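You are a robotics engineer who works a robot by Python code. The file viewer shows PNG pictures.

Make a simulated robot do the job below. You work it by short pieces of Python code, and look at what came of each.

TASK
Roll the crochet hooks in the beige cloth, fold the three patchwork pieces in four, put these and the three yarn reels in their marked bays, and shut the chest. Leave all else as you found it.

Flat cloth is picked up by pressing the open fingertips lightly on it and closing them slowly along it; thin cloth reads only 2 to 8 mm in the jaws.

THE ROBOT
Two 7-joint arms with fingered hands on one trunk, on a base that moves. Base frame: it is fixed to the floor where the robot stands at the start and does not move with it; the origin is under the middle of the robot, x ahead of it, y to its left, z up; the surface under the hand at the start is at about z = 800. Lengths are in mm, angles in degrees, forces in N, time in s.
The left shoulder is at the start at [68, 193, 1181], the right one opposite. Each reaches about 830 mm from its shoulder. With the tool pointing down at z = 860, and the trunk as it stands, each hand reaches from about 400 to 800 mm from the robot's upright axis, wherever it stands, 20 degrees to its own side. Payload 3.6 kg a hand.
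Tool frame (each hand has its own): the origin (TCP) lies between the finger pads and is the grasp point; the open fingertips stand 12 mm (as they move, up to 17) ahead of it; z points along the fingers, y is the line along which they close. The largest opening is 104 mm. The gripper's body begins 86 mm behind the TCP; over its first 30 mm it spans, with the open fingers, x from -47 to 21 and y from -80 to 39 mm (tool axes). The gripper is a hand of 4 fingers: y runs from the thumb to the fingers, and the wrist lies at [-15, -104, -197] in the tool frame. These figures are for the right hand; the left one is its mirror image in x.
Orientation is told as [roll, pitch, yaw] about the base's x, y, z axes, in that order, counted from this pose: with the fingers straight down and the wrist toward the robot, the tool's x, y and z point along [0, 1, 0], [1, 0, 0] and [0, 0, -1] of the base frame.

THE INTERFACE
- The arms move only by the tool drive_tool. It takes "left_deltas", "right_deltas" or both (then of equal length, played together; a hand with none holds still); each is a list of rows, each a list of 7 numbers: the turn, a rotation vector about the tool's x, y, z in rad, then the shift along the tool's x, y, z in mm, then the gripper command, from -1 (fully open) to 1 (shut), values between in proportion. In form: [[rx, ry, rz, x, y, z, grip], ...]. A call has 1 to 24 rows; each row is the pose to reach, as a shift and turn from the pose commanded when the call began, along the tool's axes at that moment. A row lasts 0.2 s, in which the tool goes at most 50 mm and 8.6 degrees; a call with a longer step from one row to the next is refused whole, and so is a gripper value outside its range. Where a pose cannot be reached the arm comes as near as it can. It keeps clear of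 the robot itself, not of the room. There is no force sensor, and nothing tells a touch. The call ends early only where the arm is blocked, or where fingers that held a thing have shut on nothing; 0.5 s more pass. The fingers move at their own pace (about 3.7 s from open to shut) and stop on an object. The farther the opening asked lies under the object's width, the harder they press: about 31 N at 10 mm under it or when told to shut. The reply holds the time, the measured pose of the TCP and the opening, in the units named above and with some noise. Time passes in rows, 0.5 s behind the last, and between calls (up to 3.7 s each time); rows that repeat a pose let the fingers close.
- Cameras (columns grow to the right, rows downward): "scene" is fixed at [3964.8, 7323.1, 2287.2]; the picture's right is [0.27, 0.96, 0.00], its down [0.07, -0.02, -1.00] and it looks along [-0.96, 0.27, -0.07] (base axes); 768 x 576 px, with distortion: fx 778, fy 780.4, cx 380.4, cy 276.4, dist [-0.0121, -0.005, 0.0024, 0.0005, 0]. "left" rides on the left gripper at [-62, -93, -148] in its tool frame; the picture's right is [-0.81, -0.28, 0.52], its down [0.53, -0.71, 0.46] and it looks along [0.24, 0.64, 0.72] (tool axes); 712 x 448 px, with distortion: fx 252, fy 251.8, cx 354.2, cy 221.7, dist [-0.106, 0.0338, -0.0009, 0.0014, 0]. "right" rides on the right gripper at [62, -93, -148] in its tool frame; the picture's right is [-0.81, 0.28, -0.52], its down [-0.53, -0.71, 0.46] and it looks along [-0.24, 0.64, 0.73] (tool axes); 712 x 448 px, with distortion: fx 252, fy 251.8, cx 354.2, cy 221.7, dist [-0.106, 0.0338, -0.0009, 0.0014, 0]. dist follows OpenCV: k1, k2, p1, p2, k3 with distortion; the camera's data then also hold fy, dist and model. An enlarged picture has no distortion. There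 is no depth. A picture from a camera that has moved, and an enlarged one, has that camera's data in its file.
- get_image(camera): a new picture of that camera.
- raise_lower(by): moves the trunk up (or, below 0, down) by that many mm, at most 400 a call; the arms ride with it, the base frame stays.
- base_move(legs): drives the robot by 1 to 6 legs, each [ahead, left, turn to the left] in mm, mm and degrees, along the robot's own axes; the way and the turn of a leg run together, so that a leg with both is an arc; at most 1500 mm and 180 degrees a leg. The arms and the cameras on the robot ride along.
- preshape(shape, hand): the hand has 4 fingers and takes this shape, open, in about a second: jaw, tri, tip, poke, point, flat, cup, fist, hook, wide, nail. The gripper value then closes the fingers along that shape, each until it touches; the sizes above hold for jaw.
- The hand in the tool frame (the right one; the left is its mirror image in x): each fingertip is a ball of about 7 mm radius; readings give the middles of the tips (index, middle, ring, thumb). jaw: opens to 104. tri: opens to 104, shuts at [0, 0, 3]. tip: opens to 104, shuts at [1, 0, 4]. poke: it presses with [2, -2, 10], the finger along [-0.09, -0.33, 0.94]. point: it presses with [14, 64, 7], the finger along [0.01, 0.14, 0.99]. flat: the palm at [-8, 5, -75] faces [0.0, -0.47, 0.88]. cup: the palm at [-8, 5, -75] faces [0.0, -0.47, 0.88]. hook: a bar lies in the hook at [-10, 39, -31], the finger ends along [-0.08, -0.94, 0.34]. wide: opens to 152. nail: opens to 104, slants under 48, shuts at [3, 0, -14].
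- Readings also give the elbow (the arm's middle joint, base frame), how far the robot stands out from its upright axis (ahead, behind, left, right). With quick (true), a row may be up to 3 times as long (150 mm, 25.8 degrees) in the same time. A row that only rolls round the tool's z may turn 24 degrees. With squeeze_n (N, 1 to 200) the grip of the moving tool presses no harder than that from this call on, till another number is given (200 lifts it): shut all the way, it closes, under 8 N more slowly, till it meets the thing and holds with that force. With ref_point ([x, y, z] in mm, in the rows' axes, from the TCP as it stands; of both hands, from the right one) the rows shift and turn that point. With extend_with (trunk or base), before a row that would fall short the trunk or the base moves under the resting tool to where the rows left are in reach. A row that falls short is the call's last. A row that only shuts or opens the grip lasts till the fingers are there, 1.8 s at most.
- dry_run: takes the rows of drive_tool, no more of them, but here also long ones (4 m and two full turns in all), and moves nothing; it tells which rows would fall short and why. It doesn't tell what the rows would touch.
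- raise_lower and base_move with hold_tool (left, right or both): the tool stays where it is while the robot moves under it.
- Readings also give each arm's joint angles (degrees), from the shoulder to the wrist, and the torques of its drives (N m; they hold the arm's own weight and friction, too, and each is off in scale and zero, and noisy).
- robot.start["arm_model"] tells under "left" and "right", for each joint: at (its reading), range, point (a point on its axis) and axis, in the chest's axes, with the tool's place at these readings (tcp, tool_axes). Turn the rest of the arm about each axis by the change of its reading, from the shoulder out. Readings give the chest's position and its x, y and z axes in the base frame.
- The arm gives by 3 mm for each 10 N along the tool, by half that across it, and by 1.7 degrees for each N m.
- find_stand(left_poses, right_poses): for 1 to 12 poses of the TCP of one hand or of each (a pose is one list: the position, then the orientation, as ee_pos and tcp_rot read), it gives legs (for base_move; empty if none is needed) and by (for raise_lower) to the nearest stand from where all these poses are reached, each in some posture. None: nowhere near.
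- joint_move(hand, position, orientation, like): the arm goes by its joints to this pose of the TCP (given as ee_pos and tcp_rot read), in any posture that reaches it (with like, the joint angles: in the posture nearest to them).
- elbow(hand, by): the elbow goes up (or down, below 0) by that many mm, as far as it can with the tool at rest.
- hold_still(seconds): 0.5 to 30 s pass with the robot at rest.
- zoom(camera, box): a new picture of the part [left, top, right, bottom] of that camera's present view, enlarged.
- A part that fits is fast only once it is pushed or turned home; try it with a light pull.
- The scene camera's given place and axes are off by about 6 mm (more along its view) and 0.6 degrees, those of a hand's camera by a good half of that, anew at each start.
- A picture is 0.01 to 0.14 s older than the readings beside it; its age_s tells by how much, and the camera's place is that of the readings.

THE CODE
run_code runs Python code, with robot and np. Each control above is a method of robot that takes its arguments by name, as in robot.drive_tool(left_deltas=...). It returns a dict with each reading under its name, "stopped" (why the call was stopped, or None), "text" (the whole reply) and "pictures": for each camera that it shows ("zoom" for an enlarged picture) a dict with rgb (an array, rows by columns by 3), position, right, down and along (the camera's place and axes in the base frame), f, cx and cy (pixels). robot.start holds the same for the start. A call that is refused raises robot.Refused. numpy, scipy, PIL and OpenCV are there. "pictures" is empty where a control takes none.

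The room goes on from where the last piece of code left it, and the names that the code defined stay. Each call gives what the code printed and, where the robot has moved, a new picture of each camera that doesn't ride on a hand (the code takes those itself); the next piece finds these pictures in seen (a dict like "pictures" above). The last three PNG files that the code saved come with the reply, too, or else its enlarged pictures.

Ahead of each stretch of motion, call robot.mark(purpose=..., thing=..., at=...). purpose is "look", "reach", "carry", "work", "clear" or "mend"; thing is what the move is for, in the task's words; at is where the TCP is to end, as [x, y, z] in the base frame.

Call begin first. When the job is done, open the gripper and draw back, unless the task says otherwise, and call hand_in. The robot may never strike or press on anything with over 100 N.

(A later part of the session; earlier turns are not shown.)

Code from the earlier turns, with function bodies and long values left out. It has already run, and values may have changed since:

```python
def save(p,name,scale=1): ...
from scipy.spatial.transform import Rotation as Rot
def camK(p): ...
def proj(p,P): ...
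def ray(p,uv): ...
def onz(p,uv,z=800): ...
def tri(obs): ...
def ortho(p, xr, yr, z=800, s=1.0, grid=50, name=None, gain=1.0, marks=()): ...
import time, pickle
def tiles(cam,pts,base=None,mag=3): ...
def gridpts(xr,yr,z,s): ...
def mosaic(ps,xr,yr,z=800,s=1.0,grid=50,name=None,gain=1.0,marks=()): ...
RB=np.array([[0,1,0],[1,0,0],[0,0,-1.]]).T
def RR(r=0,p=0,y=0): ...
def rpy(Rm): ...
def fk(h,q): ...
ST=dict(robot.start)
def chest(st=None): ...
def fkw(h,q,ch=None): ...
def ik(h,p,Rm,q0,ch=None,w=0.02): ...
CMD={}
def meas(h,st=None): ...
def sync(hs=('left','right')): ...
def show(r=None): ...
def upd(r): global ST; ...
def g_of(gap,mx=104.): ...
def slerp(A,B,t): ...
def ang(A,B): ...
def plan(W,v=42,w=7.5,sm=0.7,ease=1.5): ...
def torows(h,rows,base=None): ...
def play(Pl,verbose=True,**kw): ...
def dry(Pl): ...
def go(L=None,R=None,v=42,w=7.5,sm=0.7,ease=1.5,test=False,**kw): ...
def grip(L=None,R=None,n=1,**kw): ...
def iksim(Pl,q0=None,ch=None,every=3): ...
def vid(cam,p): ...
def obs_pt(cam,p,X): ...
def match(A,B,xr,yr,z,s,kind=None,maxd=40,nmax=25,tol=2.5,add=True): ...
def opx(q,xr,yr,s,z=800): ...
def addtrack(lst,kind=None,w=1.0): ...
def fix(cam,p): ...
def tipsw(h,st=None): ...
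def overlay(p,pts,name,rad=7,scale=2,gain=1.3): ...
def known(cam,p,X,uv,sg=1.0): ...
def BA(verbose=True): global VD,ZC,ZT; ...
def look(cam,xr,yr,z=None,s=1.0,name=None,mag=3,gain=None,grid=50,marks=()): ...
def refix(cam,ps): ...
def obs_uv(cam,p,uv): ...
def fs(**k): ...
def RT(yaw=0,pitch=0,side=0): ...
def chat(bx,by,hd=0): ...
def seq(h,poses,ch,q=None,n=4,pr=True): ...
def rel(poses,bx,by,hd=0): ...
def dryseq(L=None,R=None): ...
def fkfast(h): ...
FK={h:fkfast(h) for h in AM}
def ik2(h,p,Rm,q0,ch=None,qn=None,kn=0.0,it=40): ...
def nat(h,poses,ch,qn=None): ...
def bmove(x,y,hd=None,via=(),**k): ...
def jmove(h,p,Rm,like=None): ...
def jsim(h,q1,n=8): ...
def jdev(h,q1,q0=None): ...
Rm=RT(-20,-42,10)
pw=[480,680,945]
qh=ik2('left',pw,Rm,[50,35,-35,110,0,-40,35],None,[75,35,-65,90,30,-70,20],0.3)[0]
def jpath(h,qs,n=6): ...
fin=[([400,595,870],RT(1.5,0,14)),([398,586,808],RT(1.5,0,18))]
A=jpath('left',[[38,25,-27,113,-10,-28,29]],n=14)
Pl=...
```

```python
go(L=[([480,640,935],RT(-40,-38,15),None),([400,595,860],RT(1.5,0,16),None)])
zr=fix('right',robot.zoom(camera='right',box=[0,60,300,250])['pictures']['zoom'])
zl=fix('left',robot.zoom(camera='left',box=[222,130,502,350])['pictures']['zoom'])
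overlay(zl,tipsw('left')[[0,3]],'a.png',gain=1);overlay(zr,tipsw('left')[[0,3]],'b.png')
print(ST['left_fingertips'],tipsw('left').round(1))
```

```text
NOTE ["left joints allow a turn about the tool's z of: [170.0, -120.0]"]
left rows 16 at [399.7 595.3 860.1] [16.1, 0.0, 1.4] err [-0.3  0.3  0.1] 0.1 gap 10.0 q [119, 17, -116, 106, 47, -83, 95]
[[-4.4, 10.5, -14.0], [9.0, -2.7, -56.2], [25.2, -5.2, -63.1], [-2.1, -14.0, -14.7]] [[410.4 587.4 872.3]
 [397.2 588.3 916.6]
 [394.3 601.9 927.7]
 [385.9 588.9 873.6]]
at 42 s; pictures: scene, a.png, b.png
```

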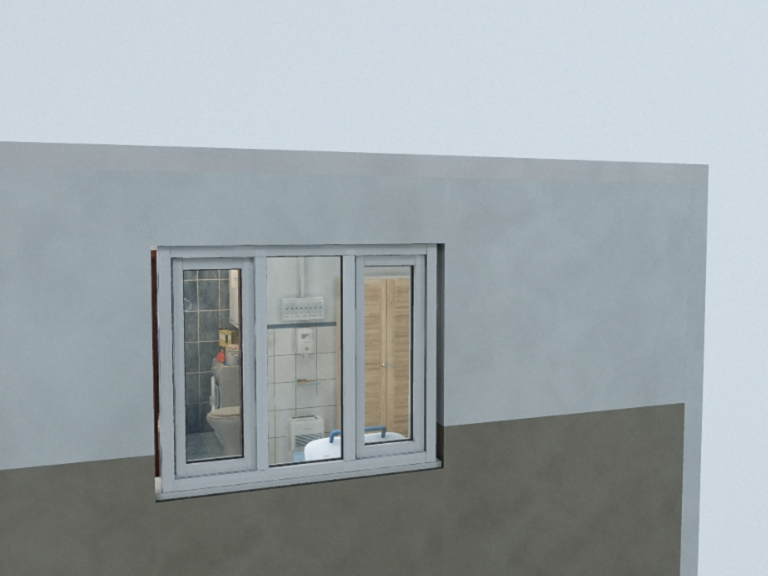

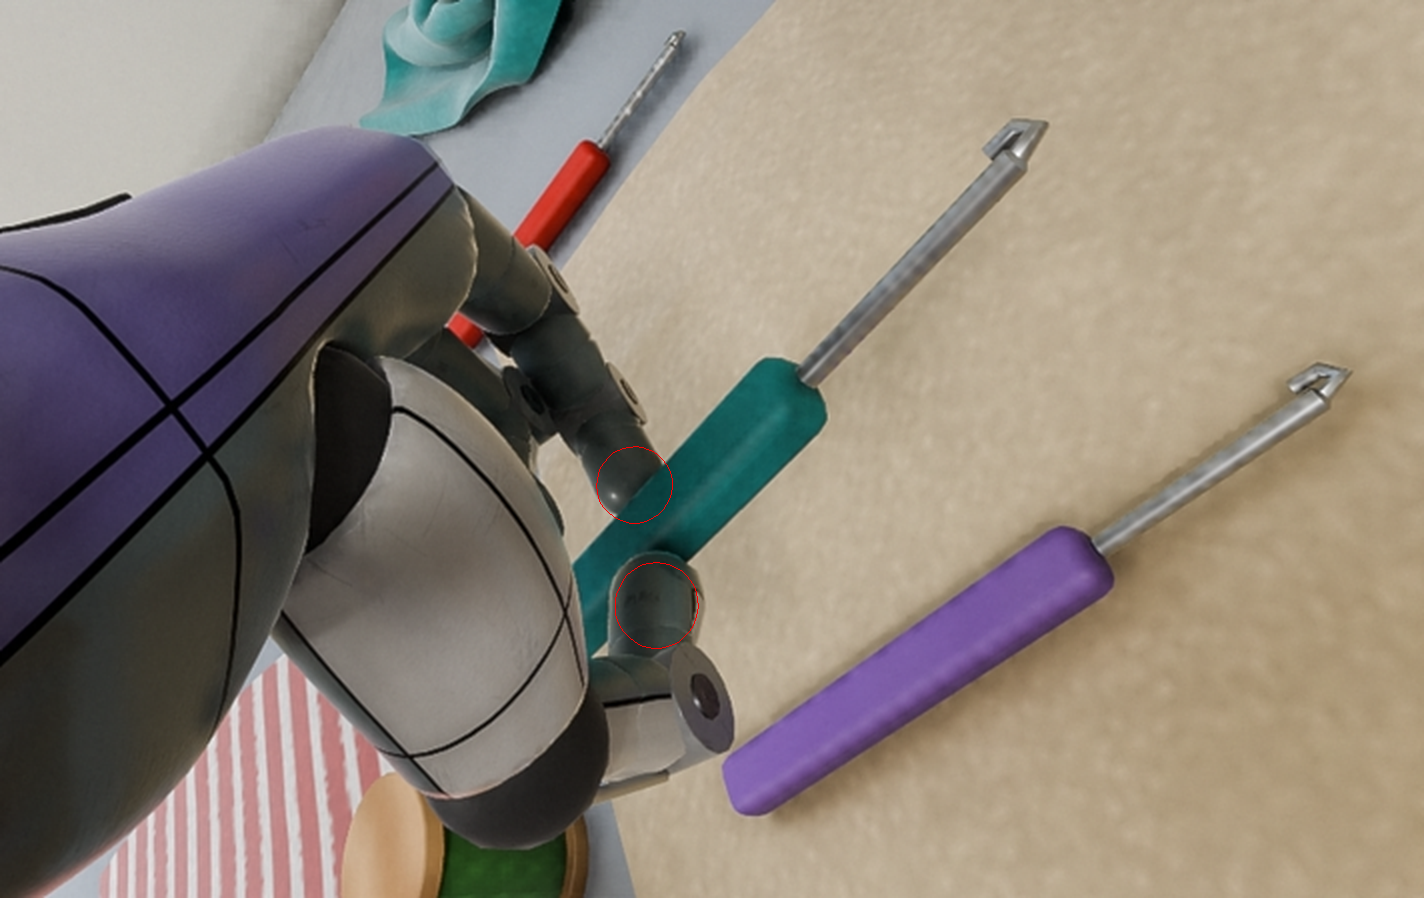

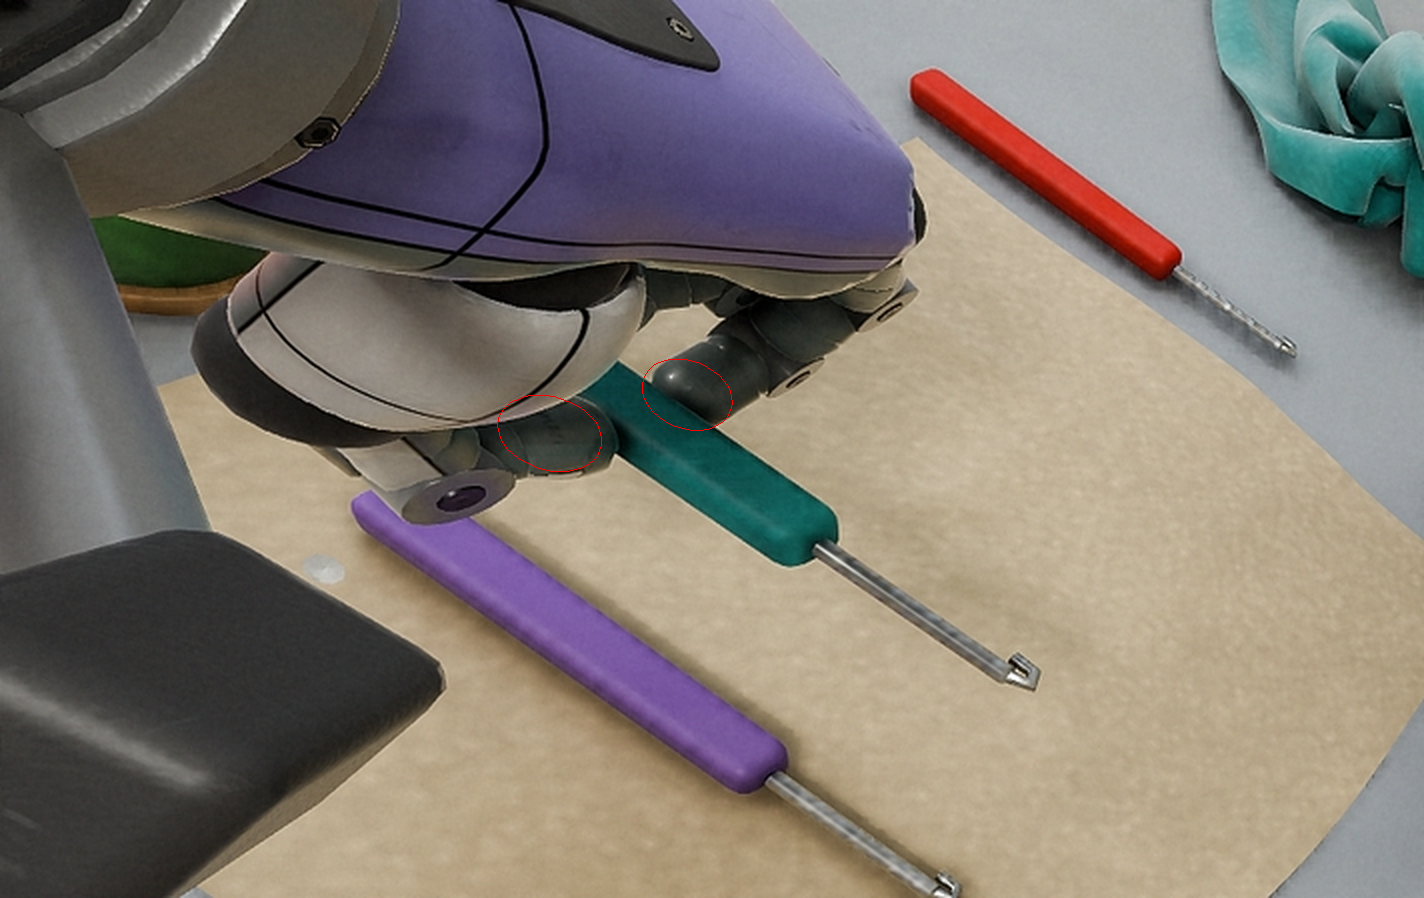

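```python
go(L=[([398.5,588,809],RT(1.5,0,18.5),None)],v=20)
grip(L=g_of(25))
robot.mark(purpose='reach',thing='red crochet hook',at=[599,659,795])
go(L=[([400,592,850],None,None),([560,650,870],RT(6,0,4),None),([597,660,850],RT(7.5,0,0),None)],v=[25,42,30])
S6L=look('left',(330,680),(480,760),s=3,z=806,grid=10)
S6R=look('right',(270,650),(400,760),s=2.5,z=806,grid=20)
```

```text
NOTE ["left joints allow a turn about the tool's z of: [150.0, -100.0]"]
left rows 5 at [398.4 588.4 808.9] [18.4, 0.0, 1.4] err [-0.1  0.4 -0.1] 0.1 gap 10.3 q [113, 12, -119, 99, 43, -82, 97]
NOTE ["left joints allow a turn about the tool's z of: [150.0, -100.0]"]
left rows 1 at [398.5 588.2 809.2] [18.4, 0.0, 1.4] err [0.  0.2 0.2] 0.1 gap 24.6 q [113, 12, -119, 99, 43, -82, 97]
NOTE ["left joints allow a turn about the tool's z of: [30.0, -40.0]"]
left rows 9 at [596.9 660.5 850.5] [0.2, -0.1, 7.5] err [-0.1  0.5  0.5] 0.2 gap 24.6 q [112, 16, -108, 56, 62, -48, 64]
at 47 s; pictures: scene, left_map.png, right_map.png
```

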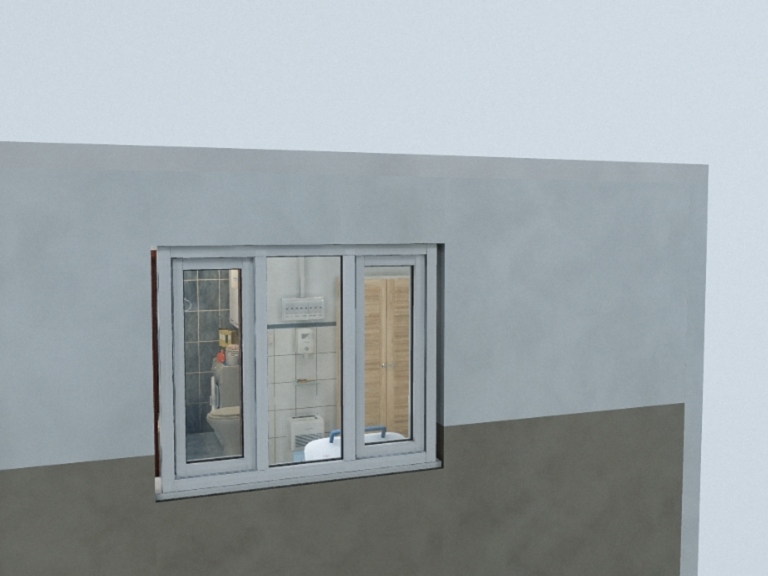

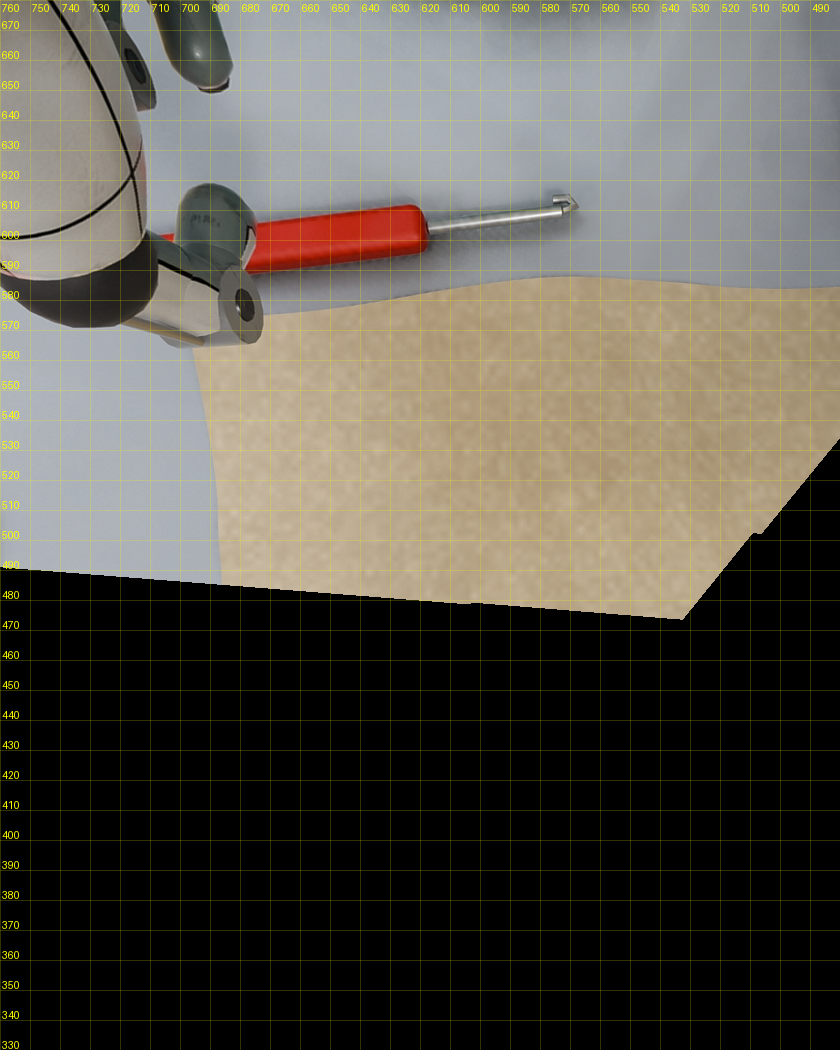

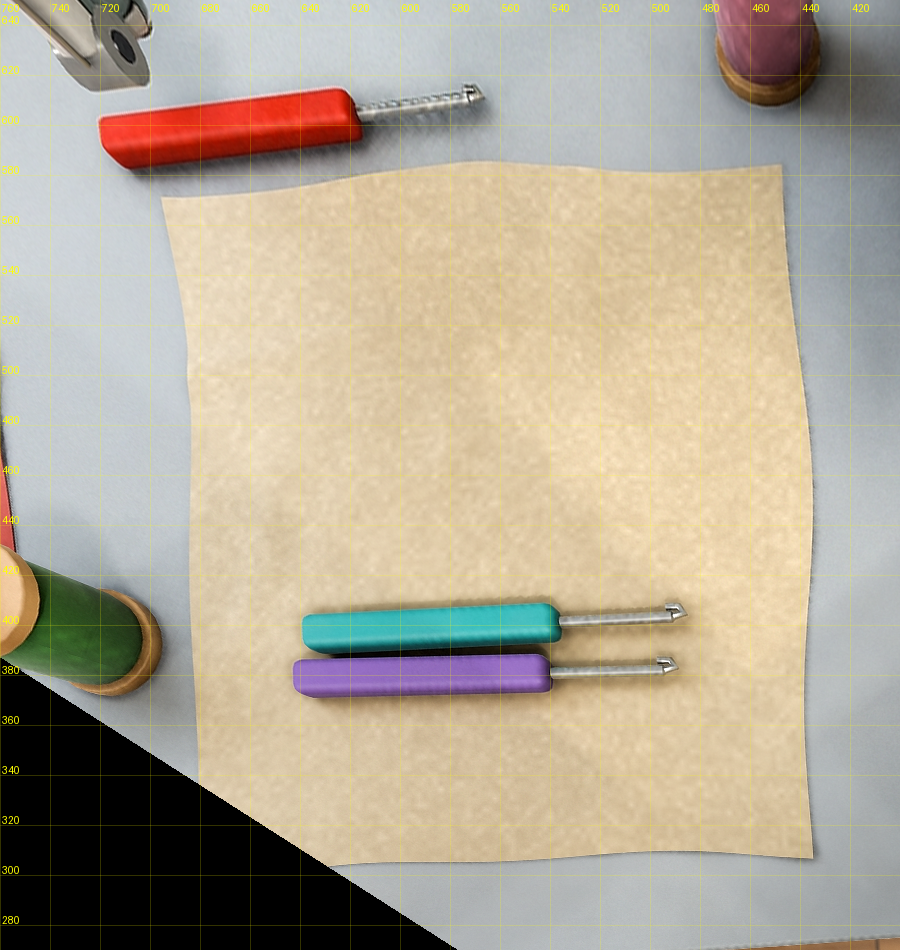

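```python
Rm=RT(7.8);pg=np.array([601.3,657.5,809.3])-Rm@[-2.3,-1,-14.8];print(pg)
go(L=[(pg+[0,0,18],Rm,None),(pg,None,None)],v=[25,12])
grip(L=1.0,squeeze_n=8)
if 6<ST['left_finger_gap']<16:
    robot.mark(purpose='carry',thing='red crochet hook',at=[416,583,808])
    go(L=[(pg+[0,0,30],None,None),([560,645,850],None,None),([430,588,850],RT(2.3),None),([416.5,582,830],None,None)],v=[12,35,42,25])
zl=fix('left',robot.zoom(camera='left',box=[222,130,502,350])['pictures']['zoom'])
overlay(zl,tipsw('left')[[0,3]],'a.png',gain=1);print(tipsw('left').round(1))
zr=fix('right',robot.zoom(camera='right',box=[0,60,300,250])['pictures']['zoom']);overlay(zr,tipsw('left')[[0,3]],'b.png')
```

```text
[601.97860202 659.91443561 794.5       ]
NOTE ["left joints allow a turn about the tool's z of: [20.0, -30.0]"]
left rows 5 at [601.5 660.7 794.7] [0.2, 0.0, 8.0] err [-0.5  0.8  0.2] 0.3 gap 24.6 q [104, 12, -108, 44, 60, -43, 62]
NOTE ["left joints allow a turn about the tool's z of: [20.0, -30.0]"]
left rows 1 at [601.5 660.3 795. ] [0.2, 0.0, 8.0] err [-0.5  0.4  0.5] 0.3 gap 8.6 q [104, 12, -108, 44, 60, -43, 62]
NOTE ["left joints allow a turn about the tool's z of: [50.0, -140.0]"]
left rows 10 at [415.9 582.2 830.3] [-0.1, 0.3, 2.5] err [-0.6  0.2  0.3] 0.4 gap 8.1 q [113, 25, -113, 104, 39, -68, 100]
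[[426.2 579.3 843.4]
 [414.  590.6 888.5]
 [410.7 606.5 896.5]
 [402.2 578.6 844.9]]
at 53 s; pictures: scene, a.png, b.png
```

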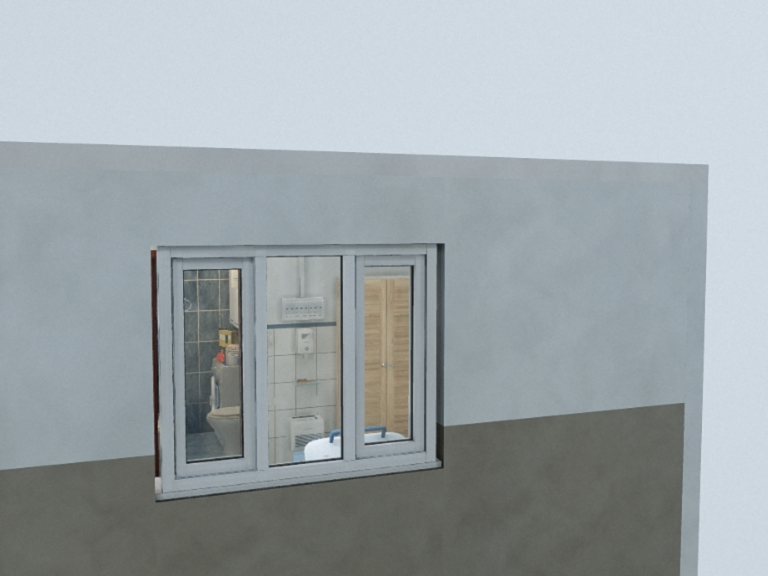

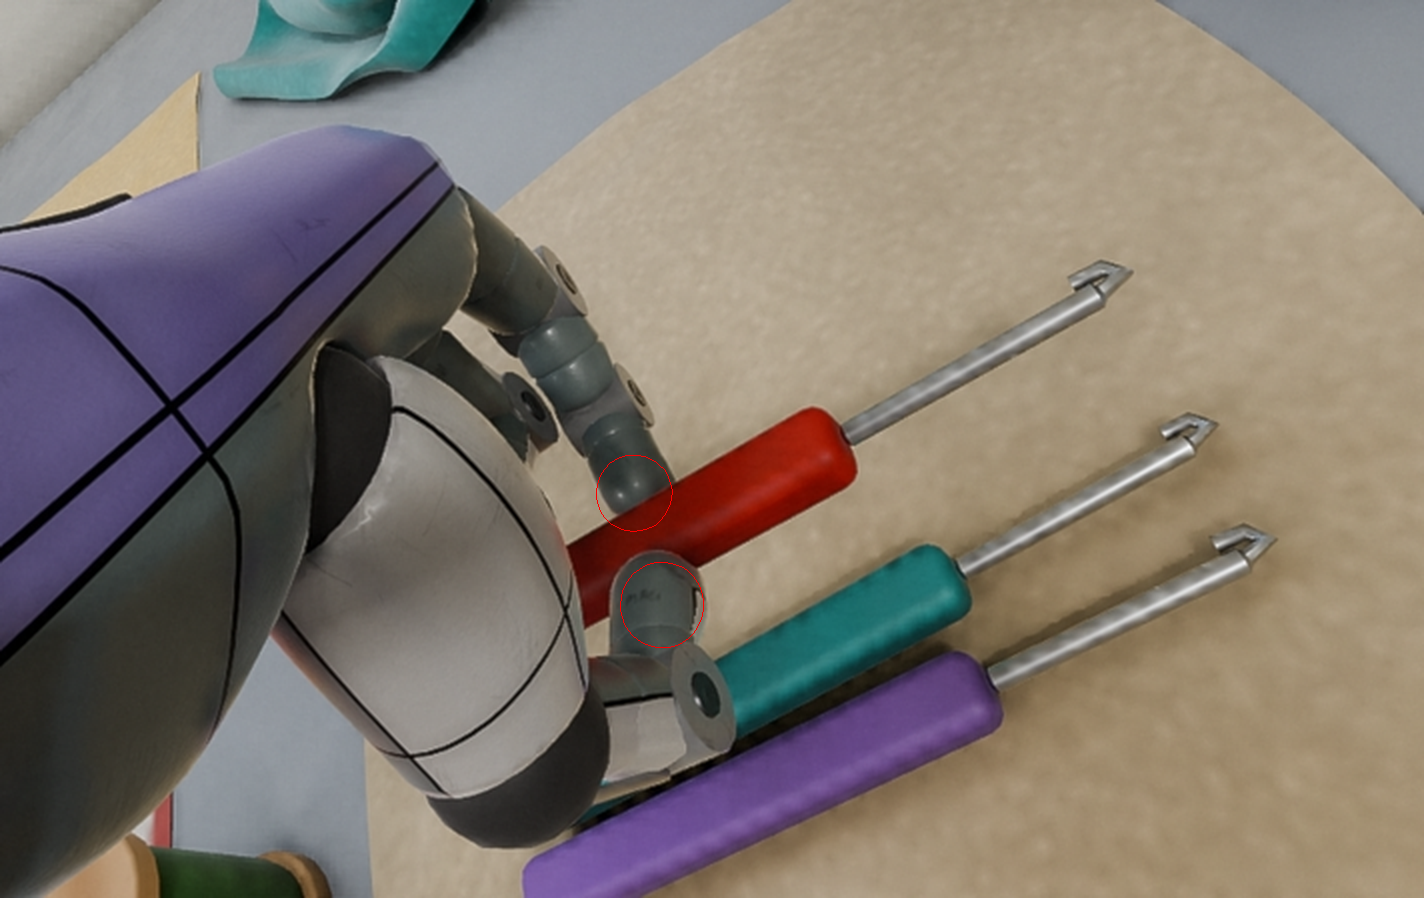

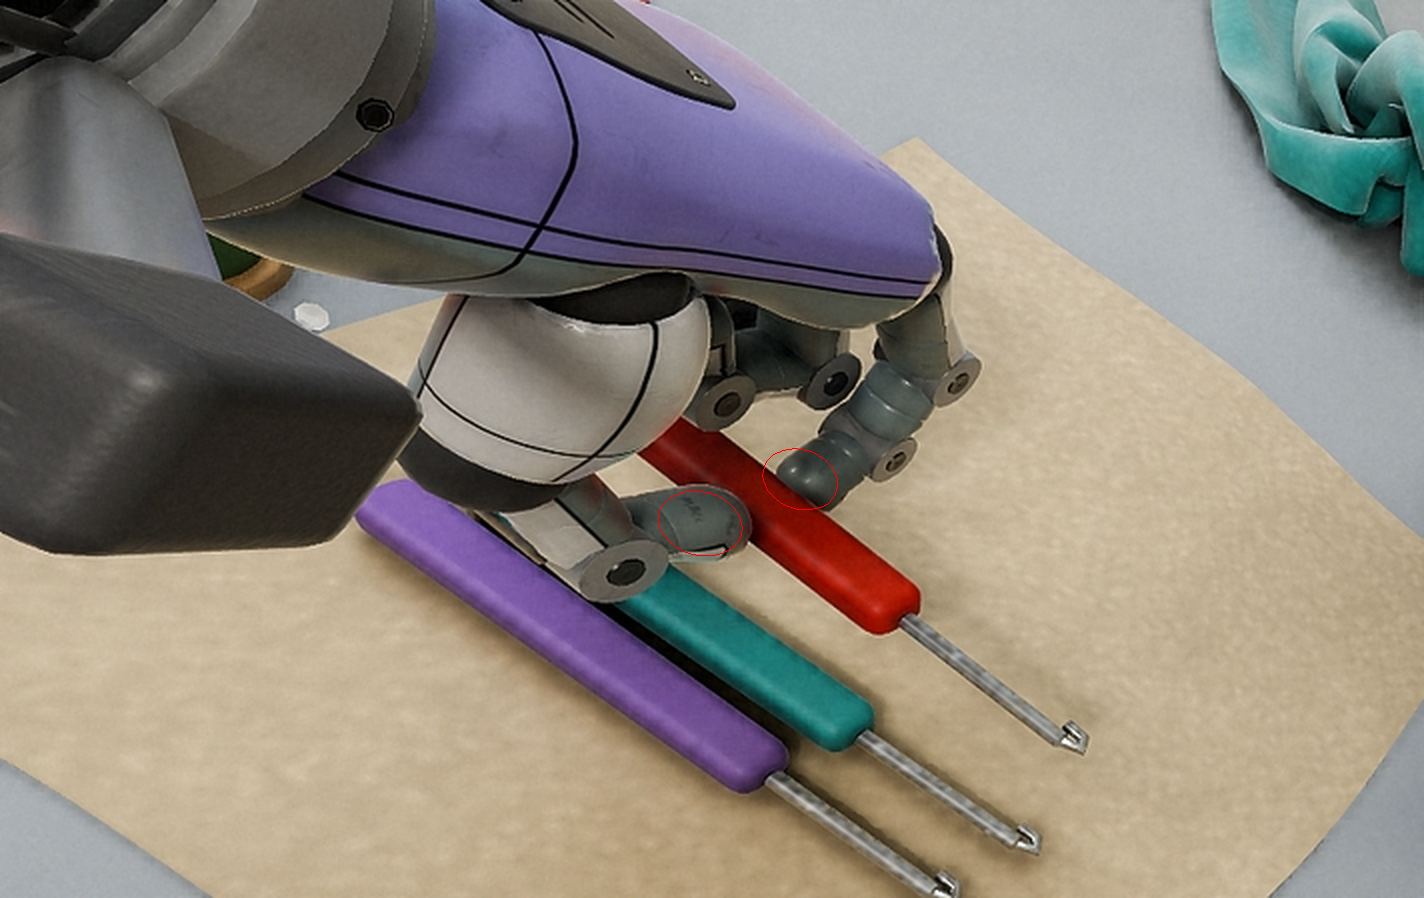

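```python
go(L=[([416.5,582,809],None,None)],v=14)
grip(L=g_of(25))
robot.mark(purpose='reach',thing='beige cloth, near edge',at=[328,645,812])
def RP(yaw=0,pitch=0,roll=0): return Rot.from_euler('x',roll,degrees=True).as_matrix()@Rot.from_euler('y',pitch,degrees=True).as_matrix()@Rot.from_euler('z',yaw,degrees=True).as_matrix()@RB
go(L=[([416,586,845],None,None),([345,645,885],RP(-10),None)],v=[25,42])
S7R=look('right',(270,650),(400,760),s=2.5,z=806,grid=20)
sL=[([328,645,812],RP(-10)),([370,645,860],RP(-10,25)),([410,645,830],RP(-10,50)),([560,645,860],RP(-10,0)),([560,645,812],RP(-10,0)),([430,645,920],RP(-10,-15)),([320,645,825],RP(-10,-25))]
sR=[([345,475,885],RP(14)),([331,475,812],RP(14)),([373,475,860],RP(14,25)),([413,475,830],RP(14,50)),([560,475,860],RP(14,0)),([560,475,812],RP(14,0)),([430,475,920],RP(14,-15)),([320,475,825],RP(14,-25))]
dryseq(L=[sL[0]]+sL,R=sR);
```

```text
NOTE ["left joints allow a turn about the tool's z of: [60.0, -130.0]"]
left rows 3 at [416.3 582.4 809.1] [-0.1, 0.3, 2.5] err [-0.2  0.4  0.1] 0.4 gap 8.1 q [110, 24, -114, 102, 37, -67, 101]
NOTE ["left joints allow a turn about the tool's z of: [60.0, -130.0]"]
left rows 1 at [416.4 582.3 809.4] [-0.2, 0.3, 2.5] err [-0.1  0.3  0.4] 0.4 gap 25.4 q [110, 24, -114, 102, 37, -67, 101]
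NOTE ["left joints allow a turn about the tool's z of: [50.0, -100.0]"]
left rows 6 at [344.4 644.7 885.2] [0.1, -0.3, -10.1] err [-0.6 -0.3  0.2] 0.3 gap 25.4 q [122, 44, -117, 129, 37, -65, 92]
right hand would fall short: row 8 (row 8: joint 5 at its end (1 is at the shoulder); short by 111.0 mm and 8.0 degrees; another posture of the arm reaches the last pose; with extend_with the robot looks for a place from which the rows are in reach)
at 57 s; pictures: scene, right_map.png
```

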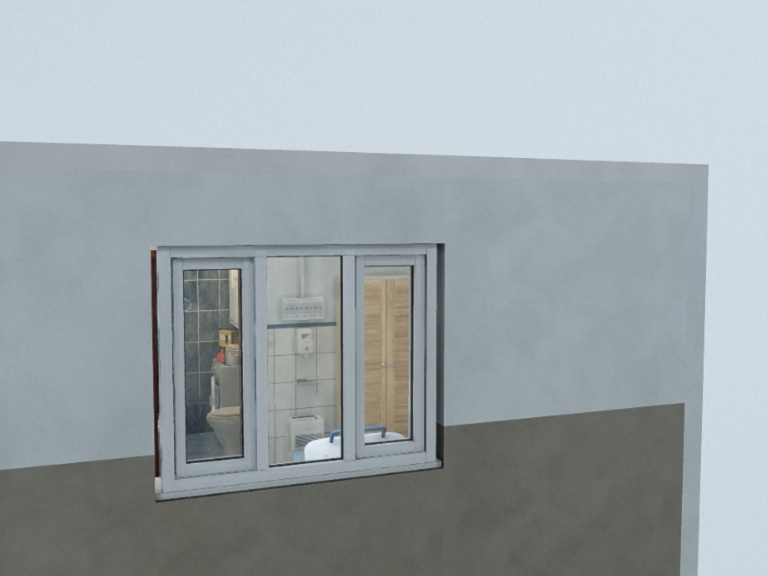

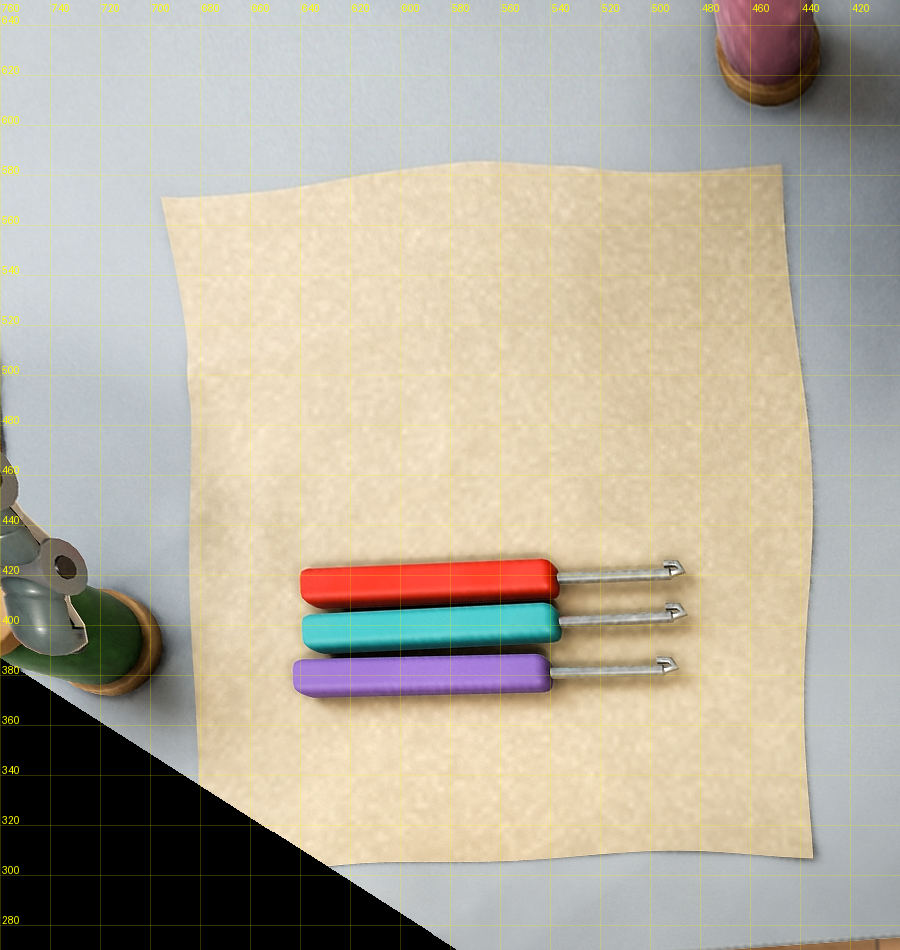

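```python
def campose(h,p,Rm):
    p0,R0_=meas(h);b=robot.get_image(camera=h)['pictures'][h] if h not in CP else None
    if b is not None: CP[h]=(R0_.T@(b['position']-p0),np.array([b['right'],b['down'],b['along']])@R0_,{k:b[k] for k in ('f','fy','cx','cy','dist')})
    o,A,k=CP[h];B=A@Rm.T
    return dict(position=np.array(p)+Rm@o,right=B[0],down=B[1],along=B[2],**k)
CP={}
T=[[215,1090,800],[200,1400,800],[500,1420,800],[450,1090,800]]
for V in (([540,470,1000],RT(55,-30)),([520,450,1000],RT(50,-35)),([500,440,1020],RT(45,-40)),([540,500,1050],RT(50,-35))):
    c=campose('right',*V);print(V[0],c['position'].round(),proj(c,T).round().tolist())
    print('  los at y=650',[(c['position']+(np.array(t)-c['position'])*(650-c['position'][1])/(t[1]-c['position'][1])).round().tolist() for t in T])
    dryseq(R=[V]+sR)
```

```text
[540, 470, 1000] [ 402.  379. 1082.] [[-51.0, 44.0], [23.0, 23.0], [177.0, 98.0], [155.0, 128.0]]
  los at y=650 [[331.0, 650.0, 975.0], [348.0, 650.0, 1007.0], [428.0, 650.0, 1009.0], [420.0, 650.0, 975.0]]
right hand would fall short: row 9 (row 9: joint 5 at its end (1 is at the shoulder); short by 111.0 mm and 8.0 degrees; another posture of the arm reaches the last pose; with extend_with the robot looks for a place from which the rows are in reach)
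[520, 450, 1000] [ 370.  366. 1068.] [[-188.0, 16.0], [-77.0, -1.0], [145.0, 103.0], [126.0, 134.0]]
  los at y=650 [[310.0, 650.0, 963.0], [324.0, 650.0, 995.0], [405.0, 650.0, 996.0], [402.0, 650.0, 963.0]]
right hand would fall short: row 9 (row 9: joint 5 at its end (1 is at the shoulder); short by 114.0 mm and 8.0 degrees; another posture of the arm reaches the last pose; with extend_with the robot looks for a place from which the rows are in reach)
[500, 440, 1020] [ 340.  366. 1074.] [[-535.0, -45.0], [-305.0, -58.0], [104.0, 113.0], [87.0, 148.0]]
  los at y=650 [[291.0, 650.0, 967.0], [302.0, 650.0, 999.0], [383.0, 650.0, 1000.0], [383.0, 650.0, 967.0]]
right hand would fall short: row 9 (row 9: joint 5 at its end (1 is at the shoulder); short by 114.0 mm and 8.0 degrees; another posture of the arm reaches the last pose; with extend_with the robot looks for a place from which the rows are in reach)
[540, 500, 1050] [ 390.  416. 1118.] [[-340.0, 30.0], [-136.0, 9.0], [132.0, 119.0], [106.0, 158.0]]
  los at y=650 [[330.0, 650.0, 1008.0], [345.0, 650.0, 1043.0], [416.0, 650.0, 1044.0], [411.0, 650.0, 1008.0]]
right hand would fall short: row 9 (row 9: joint 5 at its end (1 is at the shoulder); short by 112.0 mm and 8.0 degrees; another posture of the arm reaches the last pose; with extend_with the robot looks for a place from which the rows are in reach)
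at 57 s; pictures: scene
```

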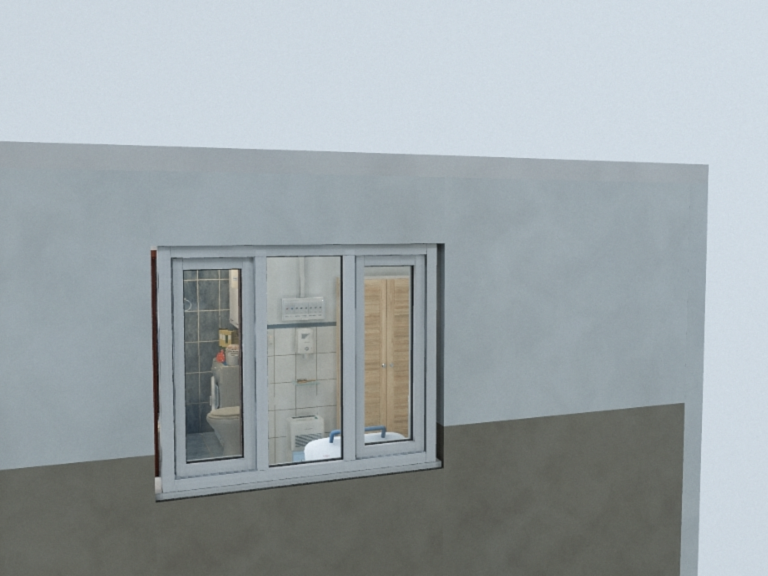

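```python
import itertools
cands=[]
for x,y,z_,yw,pt,sd in itertools.product((500,560,620),(440,520),(960,1020,1080),(45,60,75),(-20,-35,-50,-65),(0,20,40)):
    V=([x,y,z_],RT(yw,pt,sd));c=campose('right',*V);u=proj(c,T)
    if not(np.isfinite(u).all() and (u[:,0]>5).all() and (u[:,0]<370).all() and (u[:,1]>5).all() and (u[:,1]<440).all()): continue
    los=np.array([c['position']+(np.array(t)-c['position'])*(650-c['position'][1])/(t[1]-c['position'][1]) for t in T])
    clear=(los[:,0]-np.where(los[:,2]<1000,400,400-(los[:,2]-1000)*0.9)).min()
    cost=np.linalg.norm(V[0]-CMD['right'][0])+np.linalg.norm(np.array(V[0])-[345,475,885])+5*(ang(V[1],CMD['right'][1])+ang(V[1],RP(14)))
    if clear>-25: cands.append((round(cost),x,y,z_,yw,pt,sd,round(clear)))
cands.sort();print(len(cands))
t=time.time();ok=[]
for c in cands[:40]:
    V=(list(c[1:4]),RT(*c[4:7]));r=robot.dry_run(right_deltas=torows('right',[tuple(x)+(0.,) for x in [V]+sR]))
    s=r.get('right hand would fall short');print(c,str(s)[:70])
    if time.time()-t>100:break
```

```text
237
(927, 500, 520, 1080, 45, -20, 20, -8) row 1, 9 (row 1: joint 7 at its end (1 is at the shoulder); short by 3
(943, 560, 520, 1020, 45, -20, 20, -4) row 1, 2, 9 (row 1: joint 7 at its end (1 is at the shoulder); short b
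(962, 560, 440, 1080, 45, -20, 20, -11) row 1, 2, 9 (row 1: joint 7 at its end (1 is at the shoulder); short b
(987, 500, 520, 1080, 60, -20, 0, -22) row 1, 2, 9 (row 1: joint 7 at its end (1 is at the shoulder); short b
(1001, 560, 520, 1080, 45, -20, 20, 31) row 1, 2, 9 (row 1: joint 7 at its end (1 is at the shoulder); short b
(1003, 560, 520, 1020, 60, -20, 0, -18) row 1, 2, 9 (row 1: joint 7 at its end (1 is at the shoulder); short b
(1022, 560, 440, 1080, 60, -20, 0, -24) row 1, 2, 9 (row 1: joint 7 at its end (1 is at the shoulder); short b
(1034, 560, 520, 960, 60, -20, 20, -13) row 1, 2, 9 (row 1: joint 7 at its end (1 is at the shoulder); short b
(1041, 560, 520, 960, 45, -20, 40, -9) row 1, 2, 9 (row 1: joint 7 at its end (1 is at the shoulder); short b
(1052, 500, 520, 1080, 60, -20, 20, -3) row 1, 2, 9 (row 1: joint 7 at its end (1 is at the shoulder); short b
(1060, 500, 520, 1080, 45, -20, 40, -5) row 1, 2, 9 (row 1: joint 7 at its end (1 is at the shoulder); short b
(1061, 560, 520, 1080, 60, -20, 0, 18) row 1, 2, 9 (row 1: joint 7 at its end (1 is at the shoulder); short b
(1067, 560, 520, 1020, 60, -20, 20, 1) row 1, 2, 9 (row 1: joint 7 at its end (1 is at the shoulder); short b
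(1075, 560, 520, 1020, 45, -20, 40, -2) row 1, 2, 9 (row 1: joint 7 at its end (1 is at the shoulder); short b
(1086, 560, 440, 1080, 60, -20, 20, -6) row 1, 2, 9 (row 1: joint 7 at its end (1 is at the shoulder); short b
(1094, 560, 440, 1080, 45, -20, 40, -9) row 1, 2, 9 (row 1: joint 7 at its end (1 is at the shoulder); short b
(1096, 500, 520, 1020, 60, -20, 40, -22) row 1, 2, 9 (row 1: joint 7 at its end (1 is at the shoulder); short b
(1100, 620, 440, 960, 60, -20, 20, 3) row 1, 2, 9 (row 1: joint 7 at its end (1 is at the shoulder); short b
(1101, 560, 440, 960, 60, -20, 40, -9) row 1, 2, 9 (row 1: joint 7 at its end (1 is at the shoulder); short b
(1108, 620, 440, 960, 45, -20, 40, 7) row 1, 2, 9 (row 1: joint 7 at its end (1 is at the shoulder); short b
(1109, 560, 520, 960, 75, -20, 0, -24) row 1, 2, 9 (row 1: joint 7 at its end (1 is at the shoulder); short b
(1112, 500, 440, 960, 75, -20, 40, -22) row 1, 2, 9 (row 1: joint 7 at its end (1 is at the shoulder); short b
(1116, 500, 520, 1020, 75, -20, 20, -24) row 1, 2, 9 (row 1: joint 7 at its end (1 is at the shoulder); short b
(1121, 560, 440, 960, 75, -20, 20, -16) row 1, 2, 9 (row 1: joint 7 at its end (1 is at the shoulder); short b
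(1126, 560, 520, 1080, 60, -20, 20, 36) row 1, 2, 9 (row 1: joint 7 at its end (1 is at the shoulder); short b
(1128, 500, 520, 1080, 75, -20, 0, -19) row 1, 2, 9 (row 1: joint 7 at its end (1 is at the shoulder); short b
(1129, 560, 520, 960, 45, -35, 40, -23) row 1, 2, 9 (row 1: joint 7 at its end (1 is at the shoulder); short b
(1129, 620, 440, 1020, 60, -20, 20, 3) row 1, 2, 9 (row 1: joint 7 at its end (1 is at the shoulder); short b
(1134, 560, 520, 1080, 45, -20, 40, 32) row 1, 2, 9 (row 1: joint 7 at its end (1 is at the shoulder); short b
(1137, 560, 440, 1020, 60, -20, 40, -9) row 1, 2, 9 (row 1: joint 7 at its end (1 is at the shoulder); short b
(1137, 620, 440, 1020, 45, -20, 40, 7) row 1, 2, 9 (row 1: joint 7 at its end (1 is at the shoulder); short b
(1137, 620, 520, 960, 60, -20, 20, 25) row 1, 2, 9 (row 1: joint 7 at its end (1 is at the shoulder); short b
(1143, 560, 520, 1020, 75, -20, 0, -15) row 1, 2, 9 (row 1: joint 7 at its end (1 is at the shoulder); short b
(1145, 620, 520, 960, 45, -20, 40, 29) row 1, 2, 9 (row 1: joint 7 at its end (1 is at the shoulder); short b
(1147, 560, 520, 960, 60, -20, 40, 11) row 1, 2, 9 (row 1: joint 7 at its end (1 is at the shoulder); short b
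(1157, 560, 440, 1020, 75, -20, 20, -16) row 1, 2, 9 (row 1: joint 7 at its end (1 is at the shoulder); short b
(1159, 500, 440, 1020, 75, -20, 40, -22) row 1, 2, 9 (row 1: joint 7 at its end (1 is at the shoulder); short b
(1162, 560, 440, 1080, 75, -20, 0, -21) row 1, 2, 9 (row 1: joint 7 at its end (1 is at the shoulder); short b
(1163, 560, 520, 1020, 45, -35, 40, -23) row 1, 2, 9 (row 1: joint 7 at its end (1 is at the shoulder); short b
(1165, 620, 520, 1020, 60, -20, 20, 40) row 1, 2, 9 (row 1: joint 7 at its end (1 is at the shoulder); short b
at 57 s; pictures: scene
```

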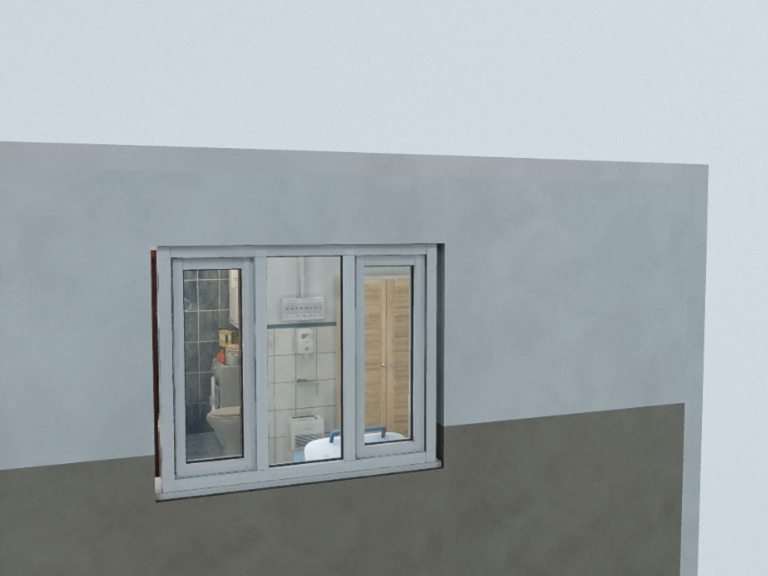

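```python
res=[]
for c in cands[:120]:
    V=(list(c[1:4]),RT(*c[4:7]))
    for qn in ([110,35,-100,100,50,-50,40],[80,40,-60,100,50,-50,10]):
        q,e,el=ik2('right',V[0],V[1],qn,None,qn,0.3,it=25)
        if e<1 and q[5]<-15:
            d=jdev('right',q);res.append((round(d[2]+c[0]),c,np.round(d).tolist(),q.round().astype(int).tolist()))
res.sort()
for r_ in [r_ for r_ in res if r_[2][0]<170 and r_[2][1]<40][:12]:print(r_)
```

```text
(1696, (927, 500, 520, 1080, 45, -20, 20, -8), [165.0, 0.0, 769.0], [104, 38, -63, 84, 101, -51, -5])
(1739, (987, 500, 520, 1080, 60, -20, 0, -22), [164.0, 0.0, 752.0], [109, 39, -68, 88, 96, -51, -15])
at 57 s; pictures: none, as the robot has not moved
```

```python
VL=([520,500,1050],RT(50,-20,15))
c=campose('right',*VL);print(proj(c,T).round().tolist(),[(c['position']+(np.array(t)-c['position'])*(650-c['position'][1])/(t[1]-c['position'][1])).round().tolist() for t in T])
cs=[]
for x,y,z_,yw,pt,sd in itertools.product((500,580,640),(400,480),(980,1060,1140),(0,20,40),(-30,-45,-60),(-20,0,20)):
    V=([x,y,z_],RT(yw,pt,sd))
    cost=np.linalg.norm(V[0]-CMD['right'][0])+np.linalg.norm(np.array(V[0])-VL[0])+5*(ang(V[1],CMD['right'][1])+ang(V[1],VL[1]))
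    cs.append((round(cost),x,y,z_,yw,pt,sd))
cs.sort();t=time.time();n=0;good=[]
for c in cs:
    V=(list(c[1:4]),RT(*c[4:7]));r=robot.dry_run(right_deltas=torows('right',[tuple(x)+(0.,) for x in [V,VL]+sR]));n+=1
    s=r.get('right hand would fall short')
    if s is None: print(c);good.append(c)
    if time.time()-t>150 or len(good)>5:break
print(n,len(cs))
```

```text
[[71.0, 160.0], [96.0, 112.0], [207.0, 129.0], [194.0, 171.0]] [[343.0, 650.0, 1036.0], [361.0, 650.0, 1077.0], [435.0, 650.0, 1079.0], [427.0, 650.0, 1036.0]]
486 486
at 57 s; pictures: scene
```

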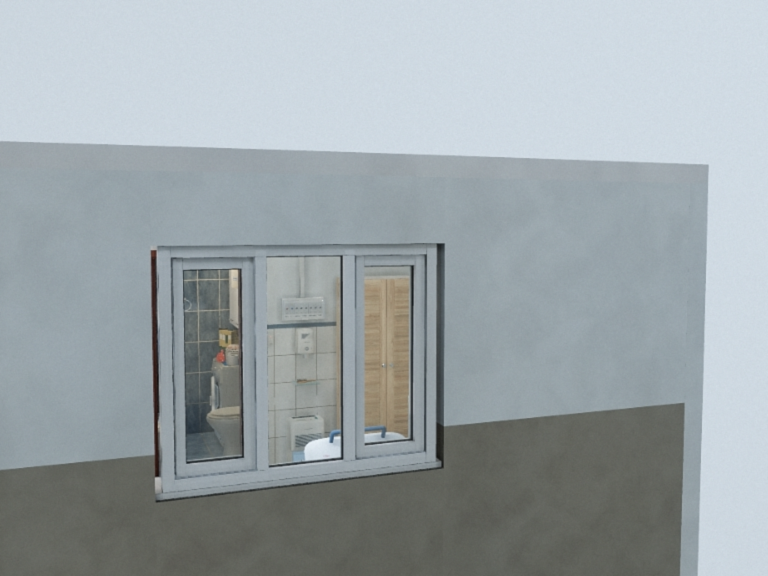

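```python
jsim('right',[104,38,-63,84,101,-51,-5],10)
res=[]
for x,y,z_,yw,pt,sd in itertools.product((480,540),(500,560),(1060,1130,1200),(45,55,65),(-20,-32),(0,15,30)):
    V=([x,y,z_],RT(yw,pt,sd));c=campose('right',*V);u=proj(c,T)
    if not(np.isfinite(u).all() and (u[:,0]>5).all() and (u[:,0]<370).all() and (u[:,1]>5).all() and (u[:,1]<440).all()): continue
    los=np.array([c['position']+(np.array(t)-c['position'])*(650-c['position'][1])/(t[1]-c['position'][1]) for t in T])
    clear=(los[:,0]-np.where(los[:,2]<1000,400,400-(los[:,2]-1000)*0.9)).min()
    if clear<-10: continue
    for qn in ([130,45,-100,100,80,-40,20],):
        q,e,el=ik2('right',V[0],V[1],qn,None,qn,0.3,it=25)
        if e<1 and q[5]<-15:
            d=jdev('right',q);res.append((round(d[2]+np.linalg.norm(np.array(V[0])-[345,475,885])),(x,y,z_,yw,pt,sd,round(clear)),np.round(d).tolist(),q.round().astype(int).tolist()))
res.sort()
for r_ in [r_ for r_ in res if r_[2][0]<185 and r_[2][1]<40][:10]:print(r_)
```

```text
0.0 [400. 370. 960.] wrist [ 298.  337. 1157.] elb [ 144.  107. 1241.]
0.1 [378. 454. 980.] wrist [ 316.  346. 1166.] elb [ 155.  115. 1235.]
0.2 [ 377.  525. 1039.] wrist [ 333.  354. 1176.] elb [ 166.  123. 1228.]
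0.3 [ 404.  567. 1117.] wrist [ 348.  361. 1185.] elb [ 176.  131. 1219.]
0.4 [ 455.  571. 1189.] wrist [ 363.  367. 1194.] elb [ 186.  139. 1210.]
0.5 [ 517.  544. 1230.] wrist [ 378.  370. 1202.] elb [ 194.  147. 1200.]
0.6 [ 572.  503. 1227.] wrist [ 392.  372. 1209.] elb [ 202.  155. 1188.]
0.7 [ 603.  473. 1186.] wrist [ 406.  371. 1214.] elb [ 209.  163. 1176.]
0.8 [ 599.  468. 1129.] wrist [ 419.  368. 1217.] elb [ 214.  171. 1162.]
0.9 [ 561.  489. 1086.] wrist [ 432.  362. 1217.] elb [ 218.  179. 1148.]
1.0 [ 501.  524. 1081.] wrist [ 445.  353. 1213.] elb [ 221.  187. 1134.]
(859, (480, 560, 1130, 45, -32, 15, -9), [104.0, 0.0, 566.0], [121, 44, -86, 98, 98, -26, 8])
(936, (480, 560, 1130, 55, -20, 0, 19), [115.0, 0.0, 644.0], [129, 38, -89, 94, 97, -41, 4])
(946, (480, 560, 1130, 45, -20, 15, 31), [119.0, 0.0, 654.0], [125, 39, -86, 91, 103, -41, 9])
(962, (480, 560, 1060, 45, -20, 30, -10), [154.0, 0.0, 725.0], [107, 37, -75, 83, 117, -43, -9])
(972, (480, 500, 1130, 45, -20, 15, -4), [127.0, 0.0, 692.0], [123, 46, -83, 92, 109, -44, 0])
(977, (480, 560, 1200, 45, -32, 15, 35), [100.0, 0.0, 623.0], [127, 42, -81, 94, 103, -34, 9])
(989, (480, 560, 1130, 55, -32, 15, -7), [123.0, 0.0, 696.0], [111, 40, -71, 89, 114, -39, -17])
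(998, (480, 560, 1130, 45, -32, 30, -5), [122.0, 0.0, 705.0], [106, 40, -67, 87, 119, -39, -13])
(1000, (540, 500, 1060, 45, -20, 15, -6), [151.0, 0.0, 737.0], [112, 38, -78, 75, 111, -44, -15])
(1014, (480, 500, 1200, 45, -32, 15, 0), [115.0, 0.0, 671.0], [123, 49, -76, 94, 111, -39, -2])
at 57 s; pictures: none, as the robot has not moved
```

```python
robot.mark(purpose='look',thing='crochet hooks',at=[480,555,1130])
V=([480,555,1130],RT(47,-28,13));q=ik2('right',V[0],V[1],[121,44,-86,98,98,-26,8],None,[130,45,-100,100,80,-40,20],0.3)[0];print(q.round(),jdev('right',q))
jmove('right',V[0],V[1],q)
S8R=look('right',(150,1080),(200,1500),s=1.1,mag=4)
save(S8R[0],'r.png',2)
```

```text
[122.  43. -85.  96. 101. -32.   6.] (np.float64(100.57431883598986), np.float64(0.0), np.float64(605.3912634260607))
t 61.9 stopped None base [-111.5, 549.3, 0.8] chest [-59.5, 546.8, 1189.1] bow 27.2
  left [344.9, 644.7, 885.0] [0.1, -0.2, -10.0] gap 25.4 nail q [122.3, 44.2, -117.1, 129.2, 37.4, -65.3, 91.5] elb [195.0, 942.0, 1188.0]
  right [480.0, 555.4, 1130.1] [13.2, -28.1, 46.9] gap 25.7 nail q [118.3, 42.5, -79.4, 96.2, 97.7, -35.1, 6.7] elb [213.0, 169.0, 1190.0]
at 62 s; pictures: scene, right_map.png, r.png
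```

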